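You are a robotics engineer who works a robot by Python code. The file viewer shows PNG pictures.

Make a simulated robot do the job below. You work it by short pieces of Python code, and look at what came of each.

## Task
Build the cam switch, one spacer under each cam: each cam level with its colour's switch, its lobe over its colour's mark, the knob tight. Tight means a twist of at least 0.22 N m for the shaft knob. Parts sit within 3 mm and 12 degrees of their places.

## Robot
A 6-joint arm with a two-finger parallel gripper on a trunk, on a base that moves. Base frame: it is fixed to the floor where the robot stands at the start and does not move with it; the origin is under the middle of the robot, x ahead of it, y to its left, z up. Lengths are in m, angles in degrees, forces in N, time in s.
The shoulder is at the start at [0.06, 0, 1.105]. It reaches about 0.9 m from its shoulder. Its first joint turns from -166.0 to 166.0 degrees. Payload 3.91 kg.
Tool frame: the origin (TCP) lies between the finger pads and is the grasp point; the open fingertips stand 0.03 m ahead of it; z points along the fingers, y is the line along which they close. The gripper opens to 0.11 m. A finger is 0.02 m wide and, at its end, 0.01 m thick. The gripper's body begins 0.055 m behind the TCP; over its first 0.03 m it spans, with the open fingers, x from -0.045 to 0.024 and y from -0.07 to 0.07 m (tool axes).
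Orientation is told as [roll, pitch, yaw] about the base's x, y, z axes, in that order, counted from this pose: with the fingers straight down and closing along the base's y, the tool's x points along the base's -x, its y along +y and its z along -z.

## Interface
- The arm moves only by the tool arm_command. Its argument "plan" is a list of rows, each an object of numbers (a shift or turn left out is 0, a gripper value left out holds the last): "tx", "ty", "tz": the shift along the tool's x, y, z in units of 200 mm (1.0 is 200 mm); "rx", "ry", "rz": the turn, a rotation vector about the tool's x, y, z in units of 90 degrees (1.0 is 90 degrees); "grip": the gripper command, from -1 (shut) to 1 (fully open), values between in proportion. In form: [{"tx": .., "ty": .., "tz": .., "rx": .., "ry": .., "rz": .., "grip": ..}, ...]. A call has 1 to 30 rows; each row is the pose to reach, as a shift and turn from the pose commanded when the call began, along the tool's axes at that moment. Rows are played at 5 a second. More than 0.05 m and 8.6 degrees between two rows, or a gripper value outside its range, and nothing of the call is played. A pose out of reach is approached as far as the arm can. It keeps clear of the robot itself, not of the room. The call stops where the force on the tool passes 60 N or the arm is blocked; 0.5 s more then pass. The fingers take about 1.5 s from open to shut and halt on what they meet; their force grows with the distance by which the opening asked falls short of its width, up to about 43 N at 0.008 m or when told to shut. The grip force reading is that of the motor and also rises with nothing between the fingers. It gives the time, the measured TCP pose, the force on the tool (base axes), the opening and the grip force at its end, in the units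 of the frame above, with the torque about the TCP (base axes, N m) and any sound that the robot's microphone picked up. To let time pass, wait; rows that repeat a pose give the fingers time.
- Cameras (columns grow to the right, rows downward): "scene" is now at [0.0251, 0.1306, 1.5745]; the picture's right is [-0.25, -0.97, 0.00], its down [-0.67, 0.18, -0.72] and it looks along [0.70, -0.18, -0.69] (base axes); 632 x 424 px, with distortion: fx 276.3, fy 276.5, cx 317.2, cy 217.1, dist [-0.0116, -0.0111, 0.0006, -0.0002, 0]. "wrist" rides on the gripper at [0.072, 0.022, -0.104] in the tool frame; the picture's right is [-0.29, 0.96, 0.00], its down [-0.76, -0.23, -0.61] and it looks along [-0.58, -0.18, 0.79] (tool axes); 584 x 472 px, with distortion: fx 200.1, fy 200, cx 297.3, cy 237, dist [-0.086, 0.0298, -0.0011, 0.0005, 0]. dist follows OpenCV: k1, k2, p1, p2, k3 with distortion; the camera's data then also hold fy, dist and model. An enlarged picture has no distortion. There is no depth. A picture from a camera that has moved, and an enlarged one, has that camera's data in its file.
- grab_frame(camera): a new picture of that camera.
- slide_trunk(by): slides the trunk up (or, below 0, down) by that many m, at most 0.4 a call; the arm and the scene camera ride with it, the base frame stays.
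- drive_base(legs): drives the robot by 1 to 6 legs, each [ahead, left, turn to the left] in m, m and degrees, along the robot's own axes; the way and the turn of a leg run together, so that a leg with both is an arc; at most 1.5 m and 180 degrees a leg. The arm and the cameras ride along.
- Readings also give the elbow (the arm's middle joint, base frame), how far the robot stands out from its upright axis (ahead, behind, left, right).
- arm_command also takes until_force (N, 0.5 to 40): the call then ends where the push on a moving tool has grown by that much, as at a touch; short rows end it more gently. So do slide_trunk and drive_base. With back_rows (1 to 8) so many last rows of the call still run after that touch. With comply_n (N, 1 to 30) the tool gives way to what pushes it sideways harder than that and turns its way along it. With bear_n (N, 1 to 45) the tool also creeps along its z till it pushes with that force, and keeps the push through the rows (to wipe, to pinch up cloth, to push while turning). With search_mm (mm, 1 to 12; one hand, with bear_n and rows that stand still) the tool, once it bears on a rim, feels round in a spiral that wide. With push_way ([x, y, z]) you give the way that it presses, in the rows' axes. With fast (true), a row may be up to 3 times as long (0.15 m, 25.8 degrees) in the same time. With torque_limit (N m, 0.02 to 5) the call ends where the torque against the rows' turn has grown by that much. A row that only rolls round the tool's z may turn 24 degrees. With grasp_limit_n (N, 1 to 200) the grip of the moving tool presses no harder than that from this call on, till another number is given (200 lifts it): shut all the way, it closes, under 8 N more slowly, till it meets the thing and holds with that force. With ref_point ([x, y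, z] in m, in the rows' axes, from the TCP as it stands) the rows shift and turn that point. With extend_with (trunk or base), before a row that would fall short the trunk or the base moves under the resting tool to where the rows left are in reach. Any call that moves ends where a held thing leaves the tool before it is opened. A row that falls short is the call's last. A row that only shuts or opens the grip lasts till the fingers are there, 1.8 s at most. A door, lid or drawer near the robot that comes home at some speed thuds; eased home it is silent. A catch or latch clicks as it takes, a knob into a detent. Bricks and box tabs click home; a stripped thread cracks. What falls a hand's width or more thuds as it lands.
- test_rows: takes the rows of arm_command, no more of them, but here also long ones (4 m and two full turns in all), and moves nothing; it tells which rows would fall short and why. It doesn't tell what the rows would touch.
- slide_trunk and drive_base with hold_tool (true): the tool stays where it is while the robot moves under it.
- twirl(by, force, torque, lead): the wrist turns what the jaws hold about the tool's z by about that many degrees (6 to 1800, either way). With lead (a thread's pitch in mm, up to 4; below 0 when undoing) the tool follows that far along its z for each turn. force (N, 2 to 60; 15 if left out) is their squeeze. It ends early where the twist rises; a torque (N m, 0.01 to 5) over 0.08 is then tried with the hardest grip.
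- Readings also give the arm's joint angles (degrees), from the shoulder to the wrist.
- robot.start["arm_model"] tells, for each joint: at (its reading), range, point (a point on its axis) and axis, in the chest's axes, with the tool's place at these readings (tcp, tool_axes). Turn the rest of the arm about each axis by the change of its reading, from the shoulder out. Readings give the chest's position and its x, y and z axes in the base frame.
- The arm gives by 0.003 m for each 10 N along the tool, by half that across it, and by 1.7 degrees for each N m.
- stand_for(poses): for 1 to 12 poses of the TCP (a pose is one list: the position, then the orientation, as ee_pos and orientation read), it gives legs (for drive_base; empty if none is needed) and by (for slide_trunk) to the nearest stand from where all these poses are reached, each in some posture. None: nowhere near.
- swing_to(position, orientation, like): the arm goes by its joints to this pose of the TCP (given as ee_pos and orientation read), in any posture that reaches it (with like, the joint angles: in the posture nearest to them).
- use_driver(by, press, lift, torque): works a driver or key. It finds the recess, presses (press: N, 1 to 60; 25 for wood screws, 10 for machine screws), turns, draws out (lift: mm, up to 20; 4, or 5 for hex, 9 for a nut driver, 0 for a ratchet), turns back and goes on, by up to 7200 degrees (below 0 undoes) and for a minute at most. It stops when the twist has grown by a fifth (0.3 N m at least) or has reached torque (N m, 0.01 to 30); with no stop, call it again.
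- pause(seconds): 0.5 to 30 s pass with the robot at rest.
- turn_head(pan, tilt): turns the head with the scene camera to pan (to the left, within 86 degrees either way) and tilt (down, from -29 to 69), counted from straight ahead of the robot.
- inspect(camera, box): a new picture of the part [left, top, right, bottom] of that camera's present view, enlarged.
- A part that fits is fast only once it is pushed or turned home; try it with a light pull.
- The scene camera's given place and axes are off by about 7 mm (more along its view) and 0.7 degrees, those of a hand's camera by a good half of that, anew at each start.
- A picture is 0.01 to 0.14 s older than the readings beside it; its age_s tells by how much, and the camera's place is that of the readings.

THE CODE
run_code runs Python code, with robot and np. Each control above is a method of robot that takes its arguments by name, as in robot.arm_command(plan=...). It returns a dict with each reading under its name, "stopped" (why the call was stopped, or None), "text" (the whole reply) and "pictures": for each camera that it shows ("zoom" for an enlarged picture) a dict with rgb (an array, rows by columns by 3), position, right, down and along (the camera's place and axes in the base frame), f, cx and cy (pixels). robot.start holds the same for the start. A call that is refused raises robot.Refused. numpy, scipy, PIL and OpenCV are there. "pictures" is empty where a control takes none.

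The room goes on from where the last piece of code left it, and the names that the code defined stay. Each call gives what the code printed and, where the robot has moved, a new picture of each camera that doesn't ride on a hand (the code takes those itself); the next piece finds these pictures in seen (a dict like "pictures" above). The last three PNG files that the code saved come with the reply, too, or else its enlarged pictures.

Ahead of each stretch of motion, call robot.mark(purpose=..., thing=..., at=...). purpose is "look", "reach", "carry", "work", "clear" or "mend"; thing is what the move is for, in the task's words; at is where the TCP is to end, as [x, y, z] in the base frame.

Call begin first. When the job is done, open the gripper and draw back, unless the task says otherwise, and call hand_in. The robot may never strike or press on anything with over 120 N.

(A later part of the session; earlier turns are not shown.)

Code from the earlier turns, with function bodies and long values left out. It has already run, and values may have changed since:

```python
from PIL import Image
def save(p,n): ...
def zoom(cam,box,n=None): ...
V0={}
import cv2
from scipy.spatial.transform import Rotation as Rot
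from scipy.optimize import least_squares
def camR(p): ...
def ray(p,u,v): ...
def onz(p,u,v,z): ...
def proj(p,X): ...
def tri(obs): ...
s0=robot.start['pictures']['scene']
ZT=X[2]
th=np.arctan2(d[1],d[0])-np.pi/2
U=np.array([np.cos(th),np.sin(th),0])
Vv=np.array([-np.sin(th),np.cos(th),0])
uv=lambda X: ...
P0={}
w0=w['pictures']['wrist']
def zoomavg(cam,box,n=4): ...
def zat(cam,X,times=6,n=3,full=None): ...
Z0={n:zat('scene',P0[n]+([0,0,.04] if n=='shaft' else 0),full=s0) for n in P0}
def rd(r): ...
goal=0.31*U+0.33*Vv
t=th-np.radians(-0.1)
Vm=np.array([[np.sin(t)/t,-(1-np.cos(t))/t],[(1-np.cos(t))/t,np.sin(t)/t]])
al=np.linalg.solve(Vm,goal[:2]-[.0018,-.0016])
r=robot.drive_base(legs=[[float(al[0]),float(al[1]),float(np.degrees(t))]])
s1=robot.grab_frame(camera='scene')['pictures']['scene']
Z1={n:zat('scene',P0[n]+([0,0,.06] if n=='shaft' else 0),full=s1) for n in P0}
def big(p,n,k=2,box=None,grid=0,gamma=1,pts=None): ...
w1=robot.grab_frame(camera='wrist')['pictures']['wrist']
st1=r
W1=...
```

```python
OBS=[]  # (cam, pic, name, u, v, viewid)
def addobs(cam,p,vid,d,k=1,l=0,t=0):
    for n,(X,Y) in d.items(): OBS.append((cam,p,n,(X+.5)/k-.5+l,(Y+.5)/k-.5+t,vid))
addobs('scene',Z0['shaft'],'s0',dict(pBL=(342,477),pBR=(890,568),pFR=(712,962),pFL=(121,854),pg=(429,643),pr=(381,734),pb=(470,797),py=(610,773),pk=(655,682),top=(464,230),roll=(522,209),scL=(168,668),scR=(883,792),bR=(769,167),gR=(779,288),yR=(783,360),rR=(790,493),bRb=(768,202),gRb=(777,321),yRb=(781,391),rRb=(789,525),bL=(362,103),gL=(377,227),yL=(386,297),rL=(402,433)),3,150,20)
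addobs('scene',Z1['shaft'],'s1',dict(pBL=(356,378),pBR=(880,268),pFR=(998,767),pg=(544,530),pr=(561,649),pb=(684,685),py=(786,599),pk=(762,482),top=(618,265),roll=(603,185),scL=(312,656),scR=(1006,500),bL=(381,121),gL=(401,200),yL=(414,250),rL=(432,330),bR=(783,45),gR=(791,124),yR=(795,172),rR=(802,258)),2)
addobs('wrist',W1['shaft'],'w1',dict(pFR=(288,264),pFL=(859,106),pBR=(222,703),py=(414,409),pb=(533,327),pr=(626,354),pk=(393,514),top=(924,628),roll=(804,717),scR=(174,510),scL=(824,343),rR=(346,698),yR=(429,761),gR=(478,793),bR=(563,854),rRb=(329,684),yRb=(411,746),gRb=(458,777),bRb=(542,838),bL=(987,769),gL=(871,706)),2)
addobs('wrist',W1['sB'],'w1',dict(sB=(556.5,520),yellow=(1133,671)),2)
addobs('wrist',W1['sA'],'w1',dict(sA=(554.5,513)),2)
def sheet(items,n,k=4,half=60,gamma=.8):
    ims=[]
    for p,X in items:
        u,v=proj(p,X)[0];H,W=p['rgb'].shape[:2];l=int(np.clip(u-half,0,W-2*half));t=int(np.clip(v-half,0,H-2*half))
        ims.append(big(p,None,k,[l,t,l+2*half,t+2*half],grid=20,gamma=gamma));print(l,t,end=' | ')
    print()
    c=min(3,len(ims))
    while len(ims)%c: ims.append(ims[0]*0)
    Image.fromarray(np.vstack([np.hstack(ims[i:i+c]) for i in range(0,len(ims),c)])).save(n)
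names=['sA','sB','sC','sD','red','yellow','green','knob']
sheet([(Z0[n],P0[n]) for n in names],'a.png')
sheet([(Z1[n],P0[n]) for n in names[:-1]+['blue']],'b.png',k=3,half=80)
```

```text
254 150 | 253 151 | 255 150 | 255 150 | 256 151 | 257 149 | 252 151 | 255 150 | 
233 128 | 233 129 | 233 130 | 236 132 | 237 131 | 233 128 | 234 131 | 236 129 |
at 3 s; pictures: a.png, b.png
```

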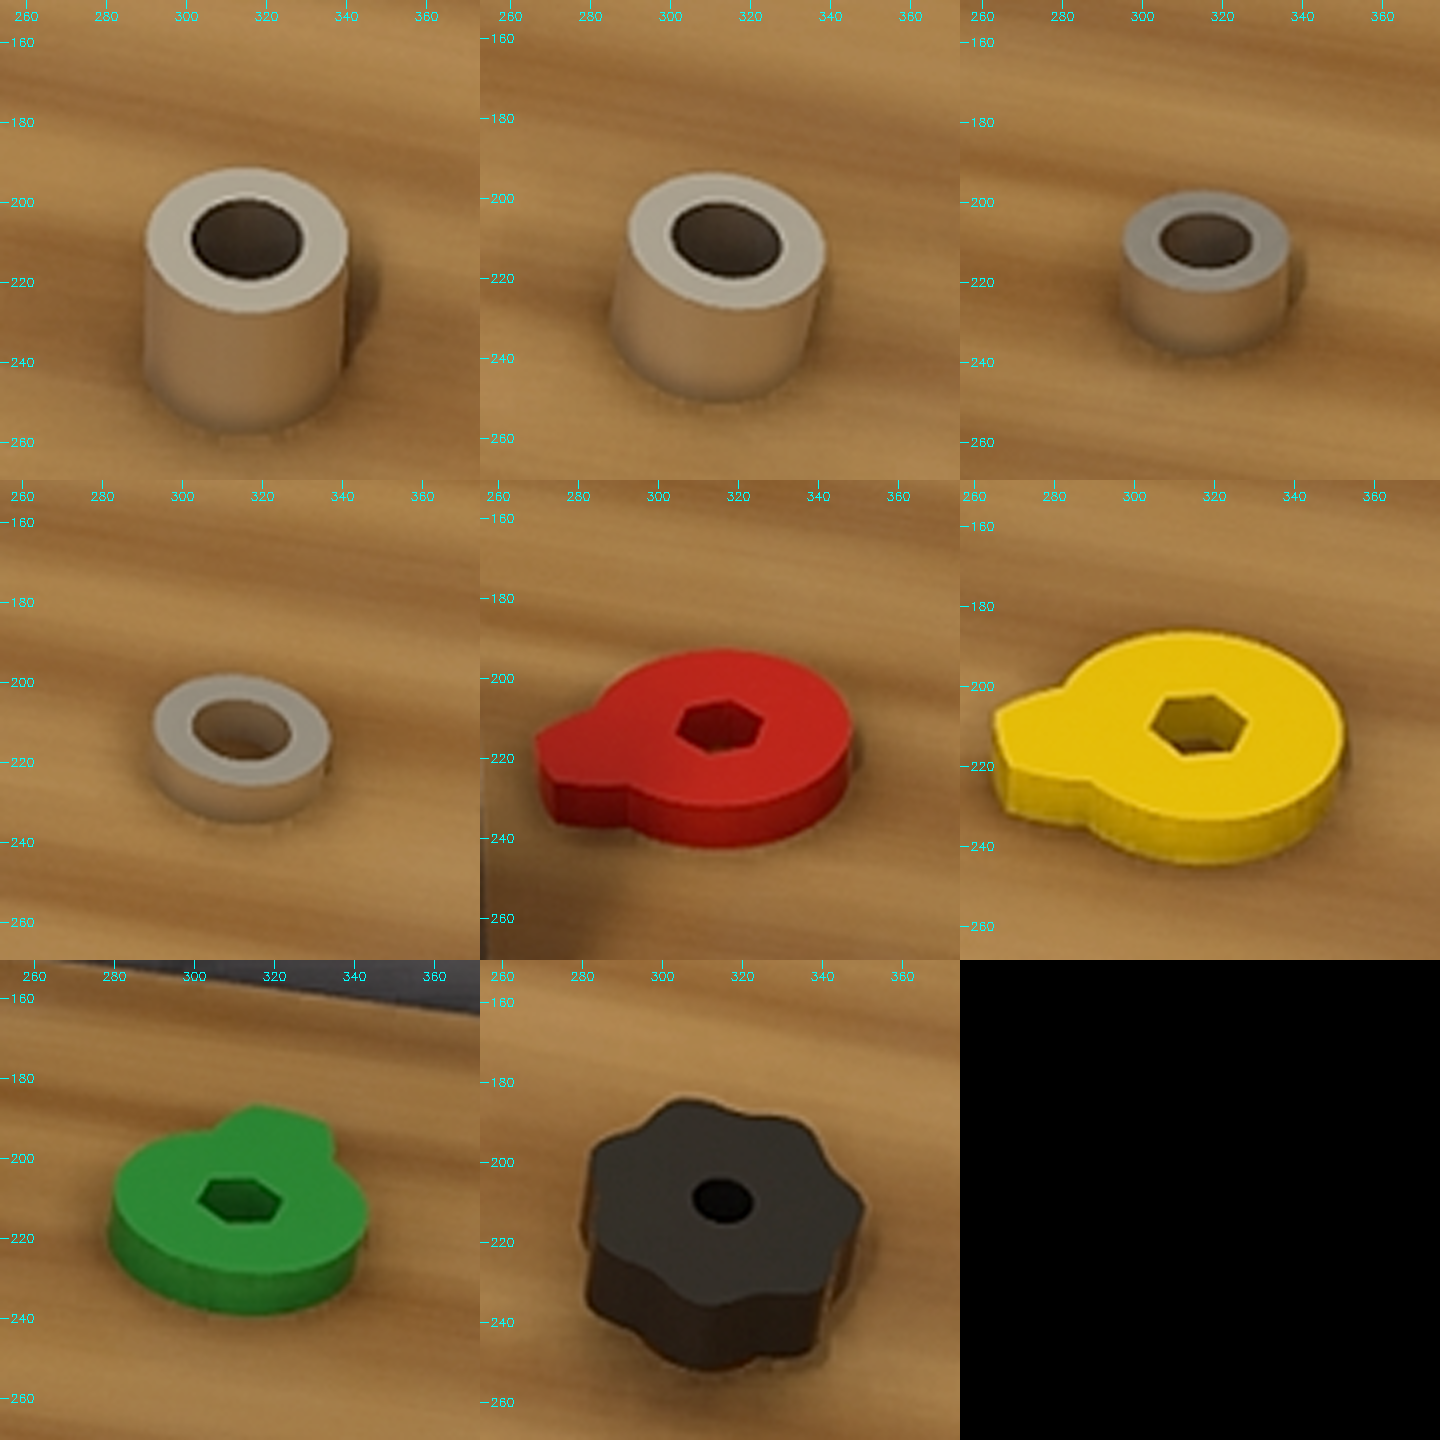

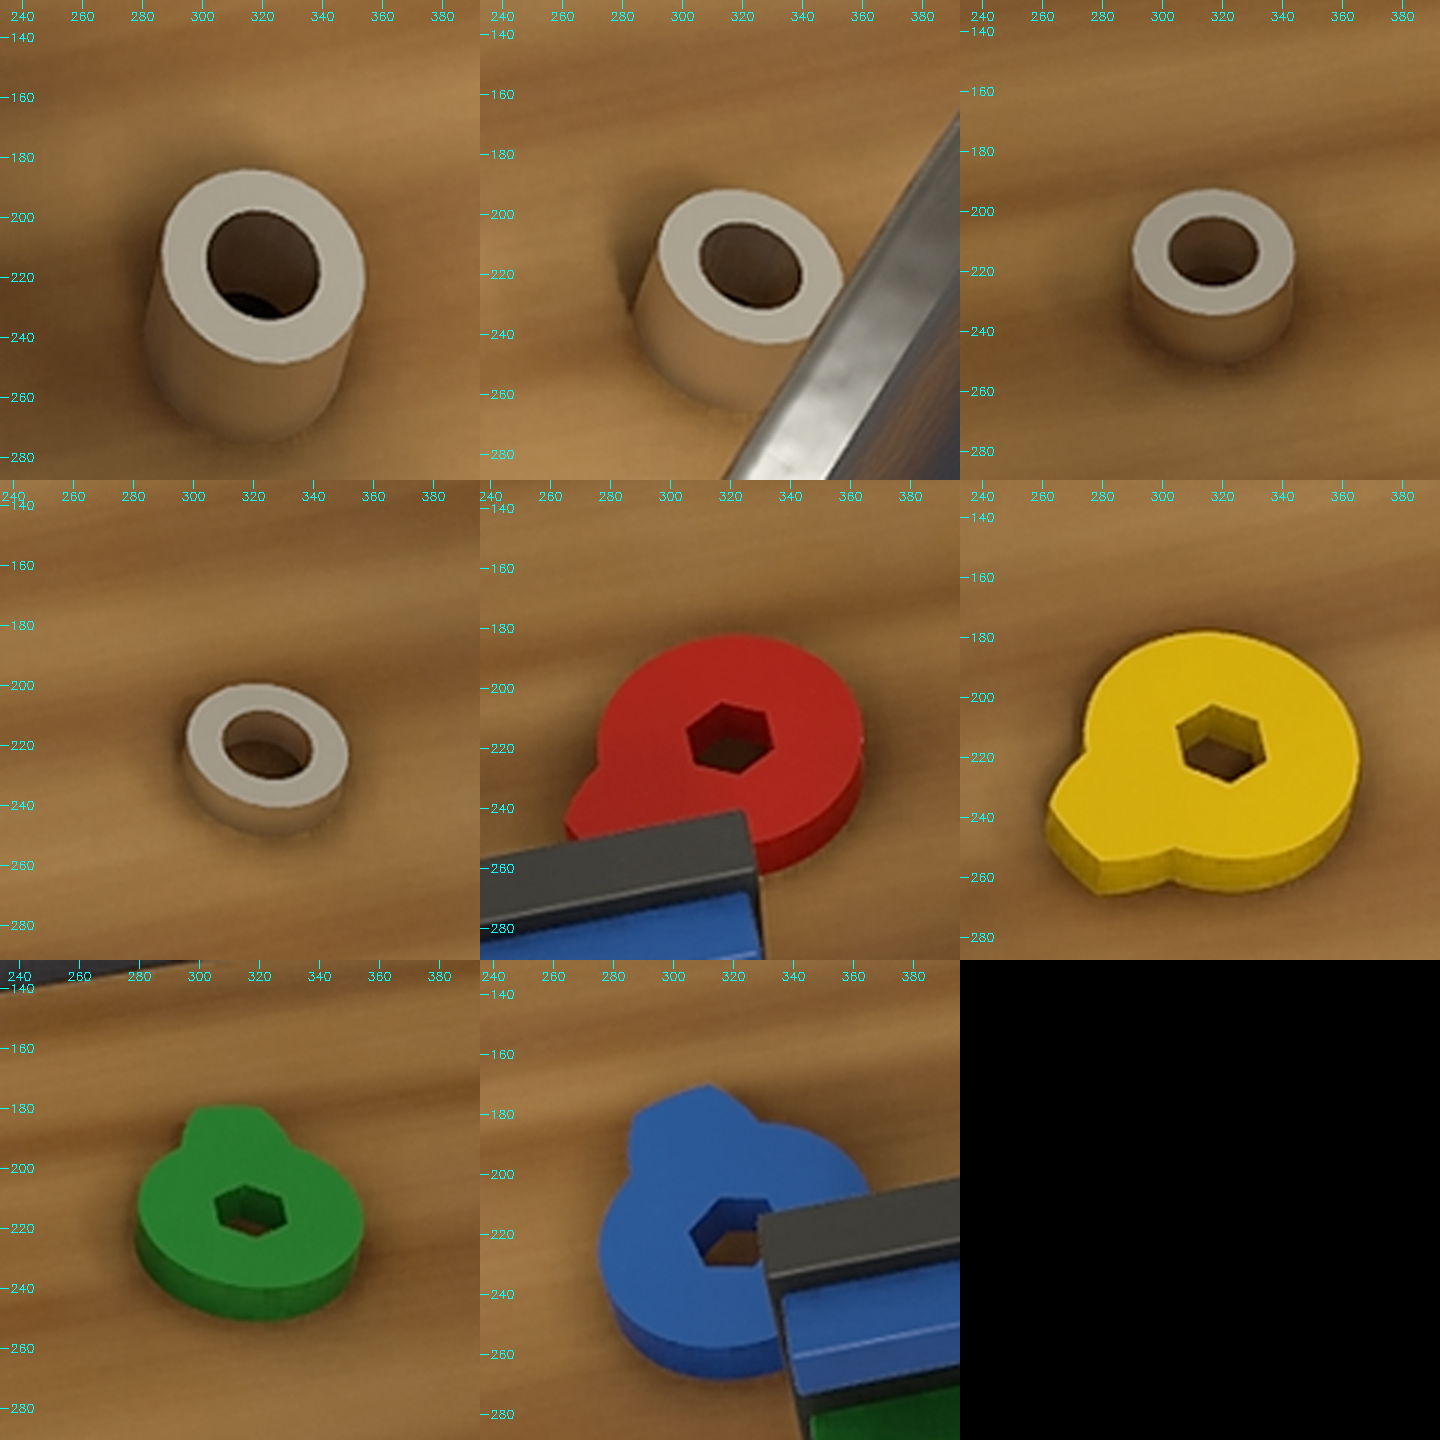

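```python
for n,(X,Y,l,t) in dict(sA=(247,240,254,150),sB=(246.5,240.5,253,151),sC=(246,240.5,255,150),sD=(241.5,250,255,150),red=(240,246,256,151),yellow=(239,245,257,149),green=(240,240.5,252,151),knob=(243,240.5,255,150)).items(): addobs('scene',Z0[n],'s0',{n:(X,Y)},4,l,t)
for n,(X,Y,l,t) in dict(sA=(263,265.5,233,128),sB=(270.5,265.5,233,129),sC=(253.5,251,233,130),sD=(267,264.5,236,132),red=(250,258,237,131),yellow=(260.5,263,233,128),green=(250,250,234,131)).items(): addobs('scene',Z1[n],'s1',{n:(X,Y)},3,l,t)
addobs('wrist',V0['wc'],'w0',dict(tc=(239,197)));addobs('scene',V0['sc'],'s0',dict(tc=(348,262)))
CAL={'scene':np.zeros(6),'wrist':np.zeros(6)};VERR={}
def cor(p,cam,cal=None,ve=None):
    c=CAL[cam] if cal is None else cal
    R0=camR(p);R=R0@Rot.from_rotvec(c[3:]).as_matrix();pos=np.array(p['position'])+R0@c[:3]
    if ve is not None: R=Rot.from_rotvec(ve[3:]).as_matrix()@R;pos=pos+ve[:3]
    q=dict(p);q['position']=pos;q['right'],q['down'],q['along']=R.T;return q
PT={};EXTRA=[]
def BA(verbose=True):
    nm=sorted({o[2] for o in OBS});nm=[n for n in nm if len({o[5] for o in OBS if o[2]==n})>1]
    ob=[o for o in OBS if o[2] in nm];vs=sorted({o[5] for o in ob})
    X0=[PT[n] if n in PT else tri([(o[1],o[3],o[4]) for o in ob if o[2]==n])[0] for n in nm]
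    R0=np.array([camR(o[1]) for o in ob]);p0=np.array([o[1]['position'] for o in ob])
    dc=np.array([camR(o[1]).T@ray(o[1],o[3],o[4])[1] for o in ob]);xy=dc[:,:2]/dc[:,2:]
    f=np.array([min(o[1]['f'],1700) for o in ob]);ci=np.array([o[0]=='wrist' for o in ob]).astype(int);vi=np.array([vs.index(o[5]) for o in ob]);pi=np.array([nm.index(o[2]) for o in ob])
    def un(x): return x[:12].reshape(2,6),x[12:12+6*len(vs)].reshape(-1,6),x[12+6*len(vs):].reshape(-1,3)
    def rp(x):
        c,ve,X=un(x)
        R=Rot.from_rotvec(ve[:,3:]).as_matrix()[vi]@R0@Rot.from_rotvec(c[:,3:]).as_matrix()[ci]
        pos=p0+np.einsum('nij,nj->ni',R0,c[ci,:3])+ve[vi,:3]
        q=np.einsum('nji,nj->ni',R,X[pi]-pos);return (q[:,:2]/q[:,2:]-xy)*f[:,None]
    sv=np.array([[.003,.003,.0005,.0005,.0005,.004] if v in('s0','w0') else [.0003]*3+[.0007]*3 for v in vs])
    def res(x):
        c,ve,X=un(x);P=dict(zip(nm,X));r=[rp(x).ravel()/.5,c[0]/([.004,.004,.007]+[.008]*3),c[1]/([.0025,.0025,.004]+[.005]*3),(ve/sv).ravel()]
        for g in (['pBL','pBR','pFR','pFL','pg','pr','pb','py','pk'],['red','yellow','green','blue'],['bL','bR'],['gL','gR']):
            z=np.array([P[n][2] for n in g if n in P]);r.append((z-z.mean())/.0001)
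        r.append(((P['pg']+P['py']+P['pr']+P['pk'])[:2]/4-P['top'][:2])/.0003)
        for e in EXTRA: r.append(e(c,P))
        return np.concatenate(r)
    x0=np.r_[CAL['scene'],CAL['wrist'],np.zeros(6*len(vs)),np.ravel(X0)]
    s=least_squares(res,x0,x_scale=.001,loss='soft_l1',f_scale=2)
    c,ve,X=un(s.x);CAL['scene'],CAL['wrist']=c;VERR.update(zip(vs,ve));PT.update(zip(nm,X))
    sd=np.sqrt(np.diag(np.linalg.inv(s.jac.T@s.jac)));cs,_,Xs=un(sd)
    e=rp(s.x);print('rms',np.sqrt((e**2).mean()),[(o[2],o[5],np.round(x,1)) for o,x in zip(ob,e) if np.abs(x).max()>1.6]);print(c,'\n',cs)
    if verbose:
        for v in vs: print(v,VERR[v])
    for n,x,y in zip(nm,X,Xs):
        if verbose or n in('top','pb','red','yellow','green','blue','knob','sA','sB','sC','sD'): print(n,x,y)
BA()
R0t=np.diag([-1.,1,-1])
def toolR(o): return Rot.from_euler('xyz',o,degrees=True).as_matrix()@R0t
Rt=toolR(st1['orientation']);pt=np.array(st1['ee_pos'])
print((w1['position']-pt)@Rt,Rt.T@camR(w1))
F1=[zat('wrist',pt+Rt@[0,s*.055,.012],times=4,full=w1) for s in(-1,1)]
for i,s in enumerate((-1,1)):
    big(F1[i],'ab'[i]+'.png',2,gamma=.7,pts=proj(F1[i],[pt+Rt@[x,s*y,z] for x in(-.01,.01) for y in(.0549,) for z in(.03,0)]))
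```

```text
rms 0.35428340912504974 [('rL', 's0', array([ 2. , -0.7])), ('gL', 's1', array([-0.2,  1.7]))]
[[ 0.005  -0.0008  0.0003  0.0096 -0.0027 -0.0053]
 [ 0.0029 -0.0006 -0.0004  0.0045  0.0012  0.0034]] 
 [[0.0036 0.0024 0.0043 0.0015 0.0032 0.0031]
 [0.0024 0.0021 0.0033 0.0021 0.003  0.0034]]
s0 [-0.0015  0.0006  0.0002  0.0001  0.     -0.0013]
s1 [-0.     -0.     -0.0001 -0.0002 -0.      0.0001]
w0 [-0.0011  0.0002 -0.      0.      0.      0.    ]
w1 [ 0.      0.      0.      0.0001 -0.     -0.    ]
bL [0.9146 0.0624 0.9667] [0.0041 0.0036 0.004 ]
bR [ 0.8705 -0.0167  0.9666] [0.0038 0.0032 0.004 ]
bRb [ 0.8712 -0.0161  0.9574] [0.0039 0.0033 0.0041]
gL [0.9136 0.0624 0.9355] [0.0041 0.0036 0.0041]
gR [ 0.8704 -0.0169  0.9355] [0.0038 0.0032 0.0041]
gRb [ 0.87   -0.0164  0.927 ] [0.0039 0.0033 0.0042]
green [ 0.9671 -0.4245  0.8515] [0.0046 0.0034 0.0046]
pBL [0.9297 0.0765 0.8559] [0.0042 0.0037 0.0045]
pBR [ 0.8672 -0.0383  0.8559] [0.0038 0.0032 0.0045]
pFL [0.8156 0.1389 0.8559] [0.0037 0.0038 0.0045]
pFR [0.753  0.0245 0.8558] [0.0033 0.0032 0.0045]
pb [0.815  0.0648 0.8559] [0.0036 0.0035 0.0045]
pg [0.8668 0.066  0.8559] [0.0039 0.0036 0.0045]
pk [0.842  0.0201 0.8558] [0.0037 0.0034 0.0045]
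pr [0.8404 0.0804 0.8558] [0.0038 0.0036 0.0045]
py [0.8153 0.0347 0.8559] [0.0036 0.0034 0.0045]
rL [0.9155 0.0612 0.8775] [0.0042 0.0037 0.0046]
rR [ 0.8703 -0.0169  0.8794] [0.0039 0.0033 0.0044]
rRb [ 0.87   -0.0164  0.8707] [0.004  0.0033 0.0045]
red [ 0.9783 -0.0908  0.8515] [0.0045 0.0033 0.0046]
roll [0.8691 0.0355 0.9659] [0.0038 0.0034 0.004 ]
sA [ 0.6766 -0.0832  0.8693] [0.003  0.0028 0.0044]
sB [ 0.6695 -0.2748  0.8628] [0.0031 0.0026 0.0045]
sC [ 0.9307 -0.1751  0.8568] [0.0042 0.0031 0.0046]
sD [ 0.8162 -0.3146  0.8508] [0.0037 0.0029 0.0047]
scL [0.8808 0.1225 0.8491] [0.004  0.0038 0.0046]
scR [ 0.802  -0.0221  0.8491] [0.0035 0.0031 0.0045]
tc [ 0.458  -0.2536  0.841 ] [0.0047 0.0045 0.0084]
top [0.8411 0.0506 0.9838] [0.0037 0.0034 0.0039]
yL [0.9125 0.0623 0.9174] [0.0041 0.0036 0.0043]
yR [ 0.8708 -0.0171  0.9159] [0.0038 0.0033 0.0042]
yRb [ 0.8714 -0.0166  0.9072] [0.0039 0.0033 0.0043]
yellow [ 0.7995 -0.2096  0.8515] [0.0036 0.0028 0.0046]
[ 0.0711  0.0218 -0.1042] [[-0.2903 -0.7613 -0.5798]
 [ 0.9569 -0.2301 -0.1771]
 [ 0.0014 -0.6062  0.7953]]
at 3 s; pictures: a.png, b.png
```

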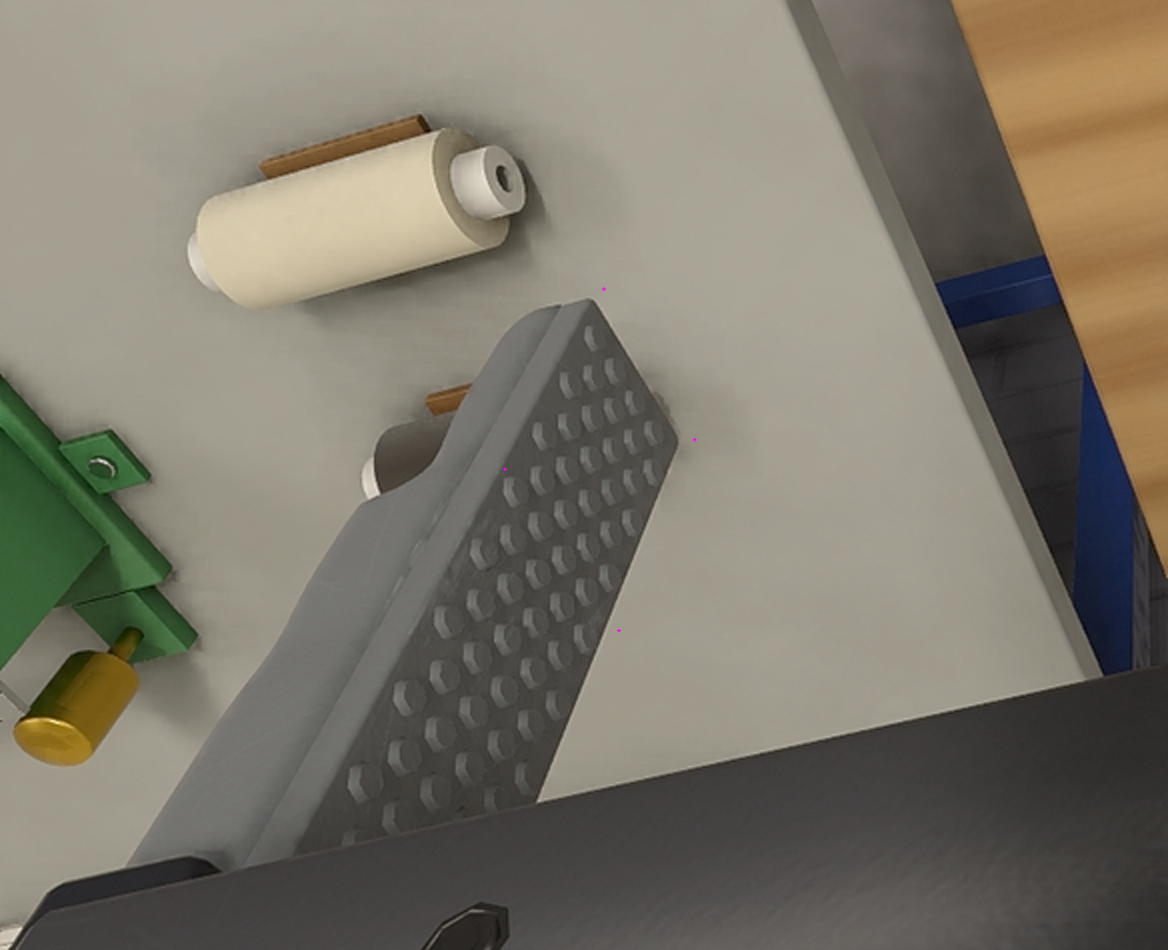

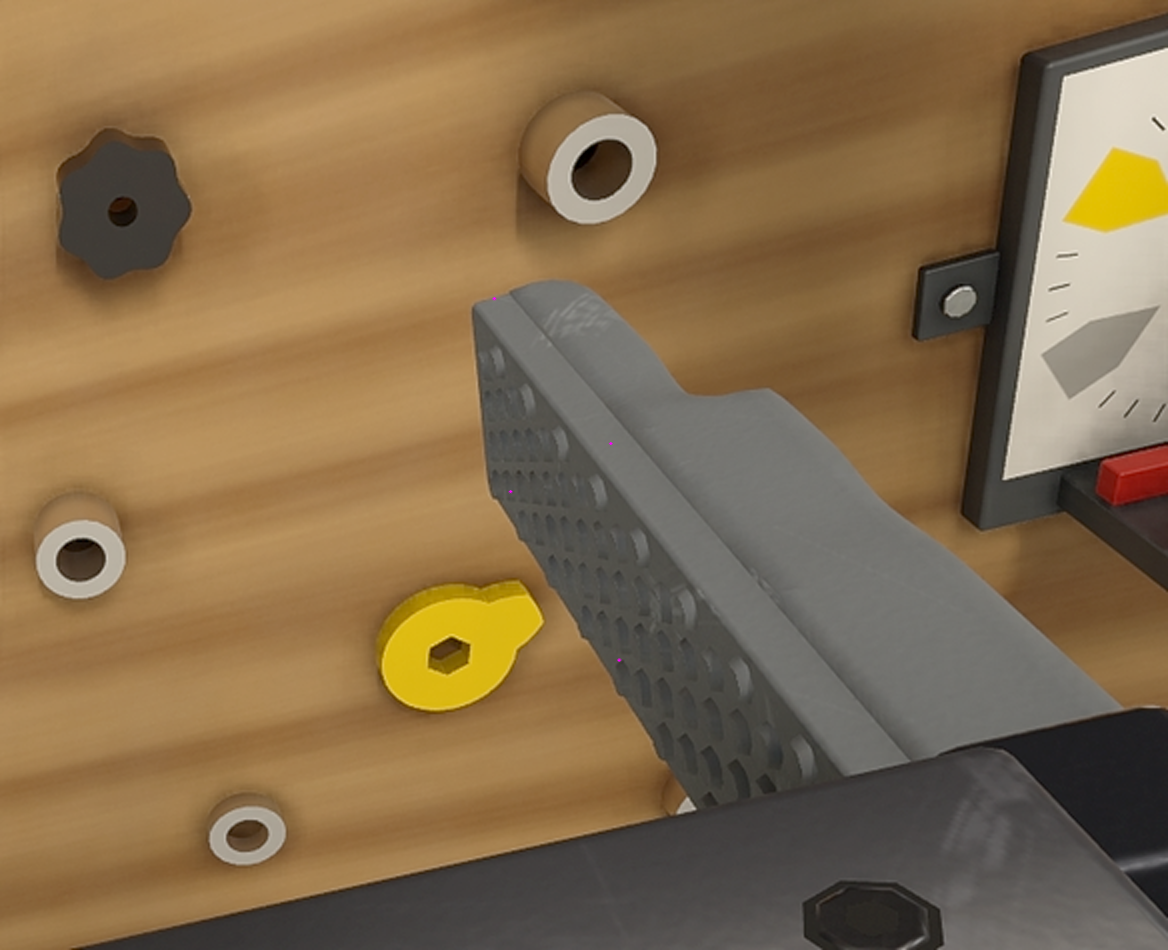

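```python
addobs('wrist',F1[1],'w1',dict(knob=(122.5,211),sD=(247.5,835)),2)
CT=np.array([.072,.022,-.104]); CR=Rot.from_matrix([Rt.T@camR(w1),np.array(robot.start['arm_model']['tool_axes'])@camR(w0)]).mean().as_matrix()
FING=[(F1[0],594,298,[.01,-1]),(F1[0],679,440,[-.01,-1]),(F1[1],472,304,[.01,1]),(F1[1],490,492,[-.01,1])]
def fing_pts(c):
    R=CR@Rot.from_rotvec(c[3:]).as_matrix();o=CT+CR@c[:3];out=[]
    for p,X,Y,_ in FING:
        d=R@[((X+.5)/2-.5-p['cx'])/p['f'],((Y+.5)/2-.5-p['cy'])/p['f'],1];out.append(o+d*(.03-o[2])/d[2])
    return np.array(out)
def fing_res(c,P):
    q=fing_pts(c[1])
    return np.array([q[:,0].mean()/.0005,q[:,1].mean()/.0004,((q[2:,1].mean()-q[:2,1].mean())-.1103)/.001,(q[2:,0].mean()-q[:2,0].mean())/.0004])
print(fing_pts(np.zeros(6)))
EXTRA.append(fing_res)
def BA(verbose=False):
    nm=sorted({o[2] for o in OBS});nm=[n for n in nm if len({o[5] for o in OBS if o[2]==n})>1]
    ob=[o for o in OBS if o[2] in nm];vs=sorted({o[5] for o in ob})
    X0=[PT[n] if n in PT else tri([(o[1],o[3],o[4]) for o in ob if o[2]==n])[0] for n in nm]
    R0=np.array([camR(o[1]) for o in ob]);p0=np.array([o[1]['position'] for o in ob])
    dc=np.array([camR(o[1]).T@ray(o[1],o[3],o[4])[1] for o in ob]);xy=dc[:,:2]/dc[:,2:]
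    f=np.array([min(o[1]['f'],1700 if o[0]=='scene' else 800) for o in ob]);ci=np.array([o[0]=='wrist' for o in ob]).astype(int);vi=np.array([vs.index(o[5]) for o in ob]);pi=np.array([nm.index(o[2]) for o in ob])
    def un(x): return x[:12].reshape(2,6),x[12:12+6*len(vs)].reshape(-1,6),x[12+6*len(vs):].reshape(-1,3)
    def rp(x):
        c,ve,X=un(x)
        R=Rot.from_rotvec(ve[:,3:]).as_matrix()[vi]@R0@Rot.from_rotvec(c[:,3:]).as_matrix()[ci]
        pos=p0+np.einsum('nij,nj->ni',R0,c[ci,:3])+ve[vi,:3]
        q=np.einsum('nji,nj->ni',R,X[pi]-pos);return (q[:,:2]/q[:,2:]-xy)*f[:,None]
    sv=np.array([[.003,.003,.001,.0015,.0015,.004] if v in('s0','w0') else [.0008]*3+[.0015]*3 for v in vs])
    def res(x):
        c,ve,X=un(x);P=dict(zip(nm,X));r=[rp(x).ravel()/.5,c[0]/([.004,.004,.007]+[.008]*3),c[1]/([.0025,.0025,.004]+[.005]*3),(ve/sv).ravel()]
        for g in (['pBL','pBR','pFR','pFL','pg','pr','pb','py','pk'],['red','yellow','green','blue'],['bL','bR'],['gL','gR']):
            z=np.array([P[n][2] for n in g if n in P]);r.append((z-z.mean())/.0001)
        r.append(((P['pg']+P['py']+P['pr']+P['pk'])[:2]/4-P['top'][:2])/.0003)
        for e in EXTRA: r.append(e(c,P))
        return np.concatenate(r)
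    x0=np.r_[CAL['scene'],CAL['wrist'],np.zeros(6*len(vs)),np.ravel(X0)]
    s=least_squares(res,x0,x_scale=.001,loss='soft_l1',f_scale=2)
    c,ve,X=un(s.x);CAL['scene'],CAL['wrist']=c;VERR.update(zip(vs,ve));PT.update(zip(nm,X))
    sd=np.sqrt(np.diag(np.linalg.inv(s.jac.T@s.jac)));cs,_,Xs=un(sd)
    e=rp(s.x);print('rms',np.sqrt((e**2).mean()),[(o[2],o[5],np.round(x,1)) for o,x in zip(ob,e) if np.abs(x).max()>1.6]);print(c)
    if verbose:
        for v in vs: print(v,VERR[v])
    for n,x,y in zip(nm,X,Xs):
        if n in('top','pb','red','yellow','green','blue','knob','sA','sB','sC','sD'): print(n,x,y)
BA(True);print(fing_pts(CAL['wrist']))
d=(PT['pBL']-PT['pFL']+PT['pBR']-PT['pFR']);th=np.arctan2(d[1],d[0]);TH=np.degrees(th);print('fixture',TH)
U=np.array([np.cos(th),np.sin(th),0]);Vv=np.array([-np.sin(th),np.cos(th),0])
zc=PT['red'][2]
def pz(p,cam,vid,X,Y,z,k=1,l=0,t=0): return onz(cor(p,cam,ve=VERR.get(vid)),(X+.5)/k-.5+l,(Y+.5)/k-.5+t,z)
PT['blue']=pz(Z1['blue'],'scene','s1',256,272,zc,3,236,129)
LOBE={}
for n,(p,vid,k,l,t,pts) in dict(red=(Z0['red'],'s0',4,256,151,[(55,257),(73,304)]),yellow=(Z1['yellow'],'s1',3,233,128,[(89,323),(140,381)]),green=(Z1['green'],'s1',3,234,131,[(195,148),(263,147)]),blue=(Z1['blue'],'s1',3,236,129,[(155,153),(229,123)])).items():
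    q=[pz(p,'scene',vid,*x,zc,k,l,t) for x in pts];d=uv((q[0]+q[1])/2-PT[n]);LOBE[n]=np.degrees(np.arctan2(d[1],d[0]));print(n,LOBE[n],np.linalg.norm(d),uv(PT[n]-PT['top']))
print('hex corners',[uv(pz(Z1['shaft'],'scene','s1',*x,PT['pb'][2],2)-PT['top']) for x in[(636,585),(668,595),(694,574)]])
print('hole corners',[uv(pz(Z1['yellow'],'scene','s1',*x,zc,3,233,128)-PT['yellow']) for x in[(215,246),(251,223),(297,240),(306,280),(270,304),(224,287)]])
AM=robot.start['arm_model']
def fk(q,chest=None):
    R=np.eye(3);t=np.zeros(3)
    for a,p,ax,x in zip(AM['at'],AM['point'],AM['axis'],q):
        ax=np.array(ax,float)
        if not ax.any(): continue
        Ri=Rot.from_rotvec(ax/np.linalg.norm(ax)*np.radians(x-a)).as_matrix();t=t+R@(p-Ri@p);R=R@Ri
    cp,cR=chest or CH
    return cp+cR@(R@AM['tcp']+t),cR@R@np.array(AM['tool_axes']).T
CH=(np.array(st1['chest position']),np.array(st1['chest axes']).T)
print(fk(AM['at']),st1['ee_pos'],w1['position']-Rt@CT)
```

```text
[[ 0.0101 -0.0561  0.03  ]
 [-0.0088 -0.0562  0.03  ]
 [ 0.0108  0.0532  0.03  ]
 [-0.0087  0.0532  0.03  ]]
rms 0.34451060883038537 [('rL', 's0', array([ 2. , -0.7])), ('gL', 's1', array([-0.2,  1.7]))]
[[ 0.0065 -0.0024  0.0007  0.0092 -0.0021 -0.0052]
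 [ 0.0015  0.0011 -0.001   0.004   0.0004  0.003 ]]
s0 [-0.0015  0.0001  0.0006  0.0003  0.0002 -0.0009]
s1 [ 0.     -0.0003 -0.0003 -0.0006 -0.0002  0.0003]
w0 [-0.0014  0.0002 -0.0001  0.      0.0002  0.    ]
w1 [ 0.0002  0.0002  0.      0.0004 -0.     -0.0002]
green [ 0.9656 -0.4258  0.8537] [0.0042 0.0029 0.0037]
knob [ 0.5889 -0.1897  0.87  ] [0.0017 0.0013 0.0036]
pb [0.814  0.0626 0.858 ] [0.003  0.0022 0.0036]
red [ 0.9768 -0.0928  0.8537] [0.0042 0.0019 0.0037]
sA [ 0.6759 -0.0851  0.8714] [0.0021 0.0014 0.0035]
sB [ 0.6688 -0.2763  0.8651] [0.0021 0.0017 0.0036]
sC [ 0.9294 -0.1769  0.8589] [0.0039 0.0019 0.0038]
sD [ 0.8152 -0.3163  0.8527] [0.0031 0.0021 0.0038]
top [0.8401 0.0484 0.9857] [0.0031 0.0021 0.0028]
yellow [ 0.7985 -0.2113  0.8537] [0.0029 0.0017 0.0037]
[[ 0.0095 -0.055   0.03  ]
 [-0.0094 -0.0551  0.03  ]
 [ 0.0099  0.0551  0.03  ]
 [-0.0098  0.0551  0.03  ]]
fixture -28.758970890773284
red 122.45232338232398 0.03357856083250576 [ 0.1878 -0.058 ]
yellow 110.65026125460676 0.033393597772484254 [ 0.0885 -0.2477]
green -12.826093484611787 0.03326260953156425 [ 0.3382 -0.3553]
blue 15.065362696415534 0.03341769625115468 [0.1683 0.0591]
hex corners [array([-0.0036,  0.0068]), array([-0.0077, -0.0001]), array([-0.004 , -0.0068])]
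hole corners [array([0.0052, 0.0067]), array([ 0.0084, -0.0013]), array([ 0.0031, -0.008 ]), array([-0.0053, -0.0065]), array([-0.0086,  0.0014]), array([-0.0034,  0.0081])]
(array([ 0.5069, -0.1856,  1.2145]), array([[-0.8845,  0.4664,  0.0003],
       [ 0.4664,  0.8845, -0.0001],
       [-0.0003,  0.0001, -1.    ]])) [0.5062, -0.1849, 1.213] [ 0.5069 -0.1855  1.2132]
at 3 s; pictures: none, as the robot has not moved
```

```python
from scipy.spatial.transform import Slerp
from scipy.special import comb
def Rpsi(psi,tilt=0): # psi: yaw from the fixture's axis; tilt: fingers lean outward
    return Rot.from_euler('z',TH+psi,degrees=True).as_matrix()@Rot.from_euler('y',-tilt,degrees=True).as_matrix()@R0t
S=dict(p=np.array([.5069,-.1856,1.214]),R=Rot.from_matrix(fk(AM['at'])[1]).as_matrix(),g=1.0)
gv=lambda w:float(np.clip(w/.11*2-1,-1,1))
LOG=[]
def path(ctrl,R=None,w=None,step=.045,rstep=8.,nmin=2,rwin=(0,1),gwin=(0,1),ease=.5):
    C=np.array([S['p']]+[np.array(c,float) for c in ctrl]);m=len(C)-1
    tt=np.linspace(0,1,400);B=np.array([comb(m,i)*tt**i*(1-tt)**(m-i) for i in range(m+1)]).T@C
    L=np.r_[0,np.cumsum(np.linalg.norm(np.diff(B,axis=0),axis=1))]+tt*1e-9
    R=S['R'] if R is None else R
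    Rs=[S['R']]+(R if isinstance(R,list) else [R]);sl=Slerp(np.linspace(0,1,len(Rs)),Rot.from_matrix(Rs))
    for n in range(nmin,31):
        x=np.arange(n+1)/n;s=x-ease*np.sin(2*np.pi*x)/(2*np.pi)
        P=np.array([np.interp(s*L[-1],L,B[:,i]) for i in range(3)]).T
        Q=sl(np.clip((x-rwin[0])/(rwin[1]-rwin[0]),0,1))
        if np.linalg.norm(np.diff(P,axis=0),axis=1).max()<=step and np.degrees((Q[:-1].inv()*Q[1:]).magnitude()).max()<=rstep: break
    else: raise ValueError('too long')
    G=[None]*(n+1)
    if w is not None:
        i0=max(1,int(np.ceil(gwin[0]*n)));G[i0:]=[gv(w)]*(n+1-i0)
    return [(P[i],Q[i].as_matrix(),G[i]) for i in range(1,n+1)]
def rows(poses):
    out=[]
    for p,R,g in poses:
        t=S['R'].T@(p-S['p'])/.2;rv=Rot.from_matrix(S['R'].T@R).as_rotvec()/(np.pi/2)
        d=dict(zip(('tx','ty','tz','rx','ry','rz'),[round(float(x),6) for x in(*t,*rv)]))
        if g is not None: d['grip']=float(g)
        out.append(d)
    return out
def play(poses,**kw):
    r=robot.arm_command(plan=rows(poses),**kw)
    for p,R,g in poses:
        if g is not None: S['g']=g
    S['p'],S['R']=poses[-1][0].copy(),poses[-1][1].copy();S['r']=r
    ch=(np.array(r['chest position']),np.array(r['chest axes']).T);pf,Rf=fk(r['joint angles'],ch)
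    LOG.append((S['p'].copy(),S['R'].copy(),r,pf,Rf))
    rd(r);print('  cmd',S['p'],'read-cmd mm',((r['ee_pos']-S['p'])*1e3).round(1),'fk-cmd',((pf-S['p'])*1e3).round(1),'rot err',np.degrees(Rot.from_matrix(toolR(r['orientation'])@S['R'].T).as_rotvec()).round(2),'chest',r['chest position'])
    known=set(st1.keys());x={k:v for k,v in r.items() if k not in known}
    if x: print('  ',x)
    if r['stopped']: S['p']=np.array(r['ee_pos']);S['R']=toolR(r['orientation']);print(r['text'])
    return r
def mark(purpose,thing,at): robot.mark(purpose=purpose,thing=thing,at=[round(float(x),4) for x in at])
def grab(c): return robot.grab_frame(camera=c)['pictures'][c]
ZT=PT['red'][2]-.01;UP=np.array([0,0,1.])
tg=np.r_[PT['sC'][:2],ZT+.085]
ps=path([tg+UP*.2,tg],Rpsi(0),w=.055)
print(len(ps),robot.test_rows(plan=rows(ps))['text'])
mark('reach','spacer for the red cam',tg)
r=play(ps)
w2=grab('wrist');big(w2,'a.png',2)
```

```text
19 every row is in reach
{'stopped': None, 'time_s': 7.6, 'ee_pos': [0.93, -0.176, 0.9296], 'orientation': [0.0, 0.2, -28.8], 'contact_force': [0.4, 0.8, -0.6], 'torque': [0.0, -0.03, 0.01], 'grip_width': 0.0547, 'gripper_force': 0.1, 'joint angles': [5.3, 52.4, 0.0, 72.6, 0.0, 55.2, -4.3]}
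  cmd [ 0.9294 -0.1769  0.9287] read-cmd mm [0.6 0.9 0.9] fk-cmd [0.3 0.7 1.1] rot err [ 0.1   0.18 -0.04] chest [0.435, 0.1398, 1.1068]
   {"joints allow a turn about the tool's z of": [170.0, -160.0]}
at 8 s; pictures: scene, a.png
```

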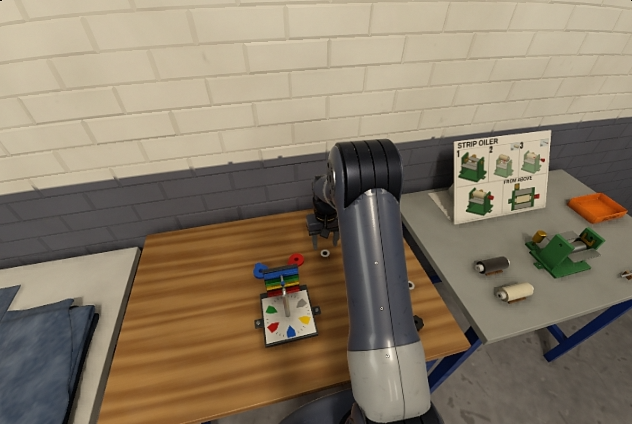

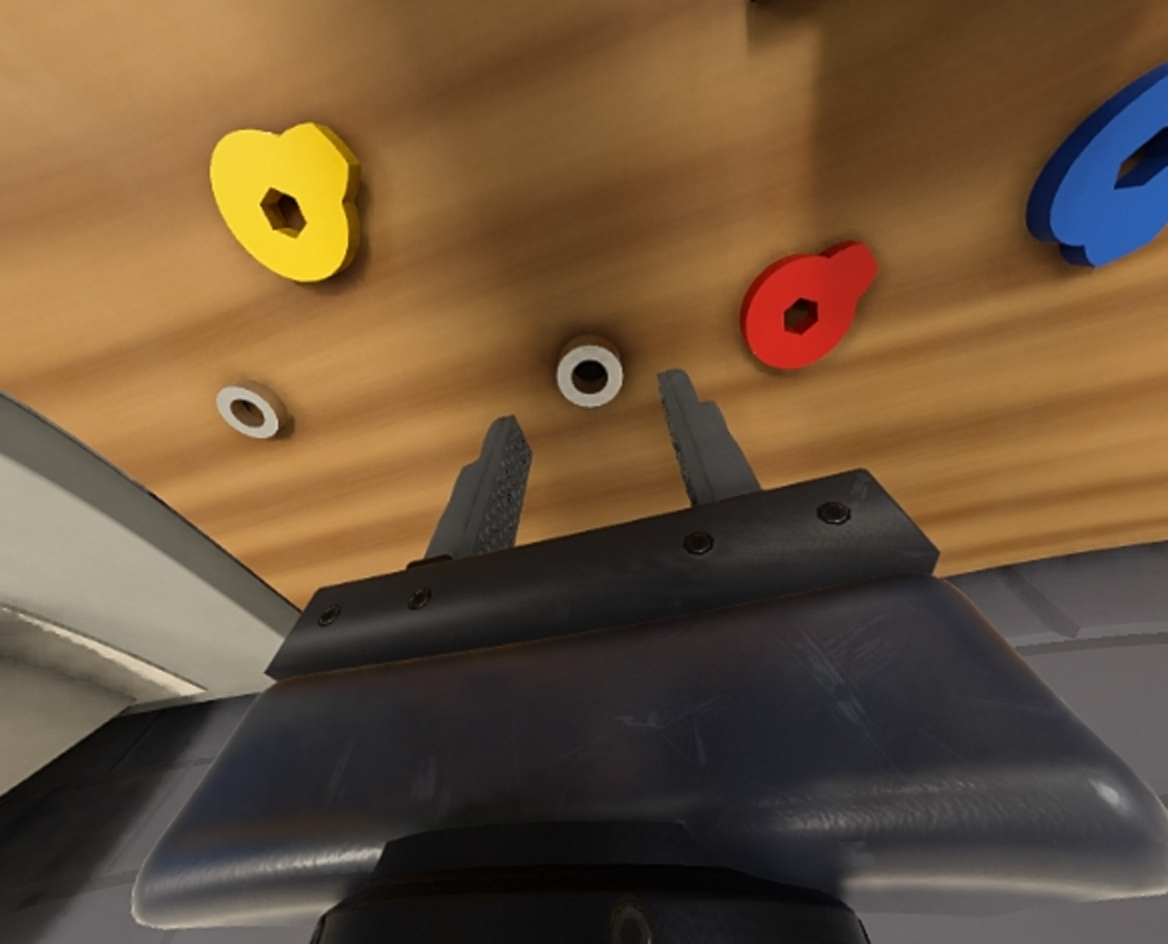

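```python
addobs('wrist',w2,'w2',dict(sC=(590,375.5),sD=(247.5,413),yellow=(283.5,213),red=(801,316.5)),2)
BA(True)
s2=grab('scene');print(s2['position'],s1['position'],w2['position']-S['R']@CT)
G2=zat('scene',S['p']+UP*.04,times=4,full=s2)
q=cor(G2,'scene')
big(G2,'a.png',2,gamma=.6,pts=proj(q,[S['p']+S['R']@[x,y,.03] for x in(-.01,.01) for y in(-.0274,.0274)]+[PT['sC'],PT['red'],S['p']+S['R']@CT]))
```

```text
rms 0.35047059400313624 [('rL', 's0', array([ 2.1, -0.8])), ('gL', 's1', array([-0.3,  1.7]))]
[[ 0.0072 -0.0025  0.      0.0101 -0.0039 -0.0058]
 [ 0.0009  0.0009 -0.001   0.0027  0.004   0.0029]]
s0 [-0.0003 -0.0004  0.0003  0.0002  0.     -0.0005]
s1 [-0.0001 -0.0002 -0.0001 -0.0004 -0.0001  0.0003]
w0 [ 0.0001 -0.      0.     -0.     -0.     -0.    ]
w1 [ 0.0004  0.0006  0.0006  0.0005 -0.0001  0.0001]
w2 [-0.0003 -0.0004 -0.0006 -0.      0.0001  0.0001]
green [ 0.9655 -0.423   0.857 ] [0.0015 0.0014 0.0016]
knob [ 0.5894 -0.1884  0.8727] [0.0011 0.001  0.0019]
pb [0.8134 0.0636 0.8612] [0.0012 0.0011 0.0017]
red [ 0.9762 -0.0911  0.857 ] [0.0013 0.0011 0.0016]
sA [ 0.676  -0.084   0.8741] [0.001  0.001  0.0017]
sB [ 0.6691 -0.2745  0.868 ] [0.001  0.0011 0.0017]
sC [ 0.9286 -0.1747  0.8624] [0.0012 0.0011 0.0018]
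sD [ 0.815  -0.314   0.8561] [0.0011 0.0011 0.0016]
top [0.8394 0.0495 0.9884] [0.0013 0.0011 0.0015]
yellow [ 0.7983 -0.2095  0.857 ] [0.001  0.001  0.0016]
[0.518  0.243  1.5745] [0.5158 0.2435 1.5746] [ 0.9307 -0.175   0.9291]
at 8 s; pictures: a.png
```

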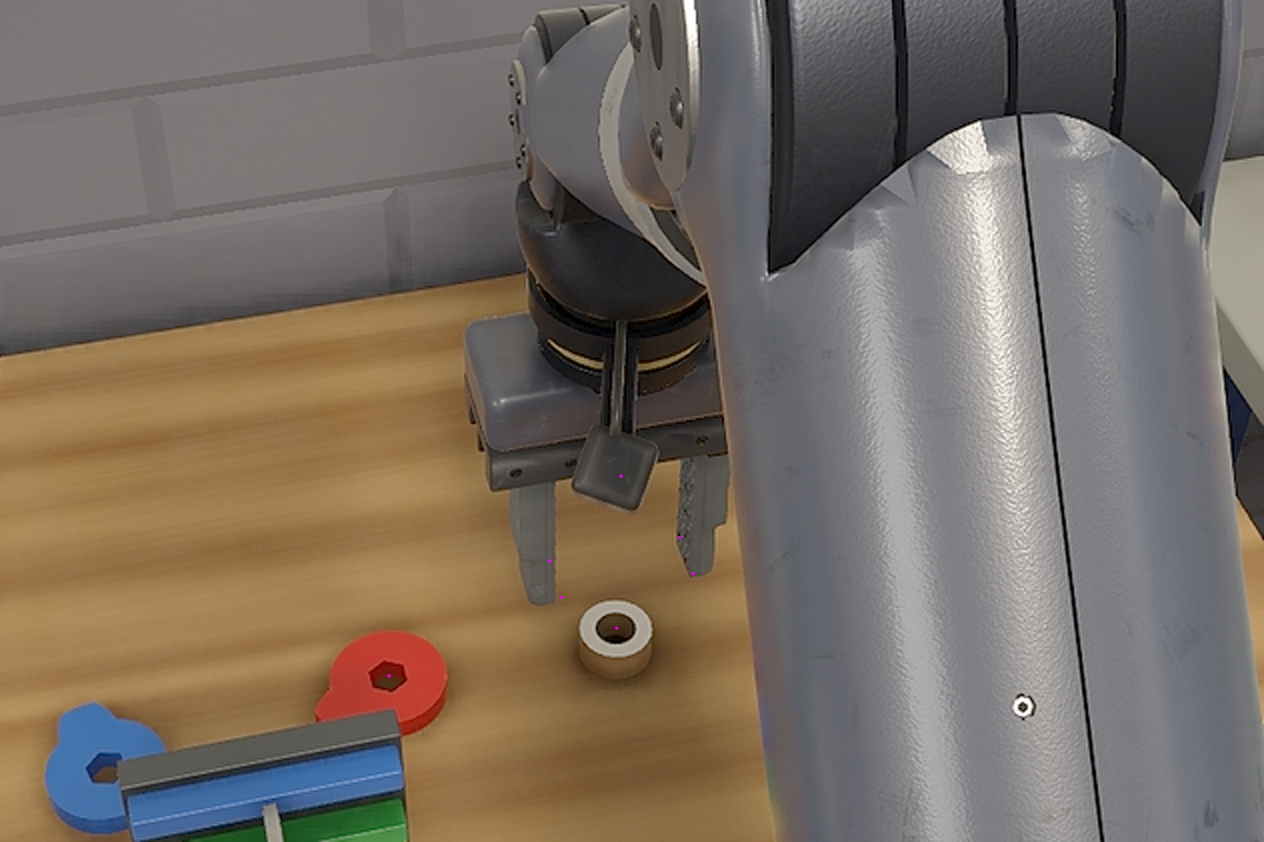

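```python
S['p']+=np.array([.0006,.001,.0007]);ZT=PT['red'][2]-.01
tg=np.r_[PT['sC'][:2],ZT+.035]
ps=path([tg],step=.022,ease=.7);ps+=[(tg,S['R'],-1.)]
mark('reach','spacer for the red cam',tg)
r=play(ps,grasp_limit_n=25)
w3=grab('wrist');H3=zat('wrist',PT['sC'],times=5,full=w3)
big(w3,'a.png',2);big(H3,'b.png',2,pts=proj(cor(H3,'wrist'),[PT['sC']]))
```

```text
{'stopped': None, 'time_s': 10.2, 'ee_pos': [0.9269, -0.1756, 0.8807], 'orientation': [-0.2, 0.2, -28.8], 'contact_force': [0.5, 0.3, 0.0], 'torque': [-0.01, 0.03, 0.02], 'grip_width': 0.0275, 'gripper_force': 24.5, 'joint angles': [5.3, 57.2, 0.0, 73.2, -0.2, 49.8, -4.1]}
  cmd [ 0.9286 -0.1747  0.882 ] read-cmd mm [-1.7 -0.9 -1.3] fk-cmd [-0.8 -1.   1. ] rot err [-0.08  0.27 -0.04] chest [0.4351, 0.1397, 1.1068]
   {"joints allow a turn about the tool's z of": [170.0, -160.0]}
at 10 s; pictures: scene, a.png, b.png
```

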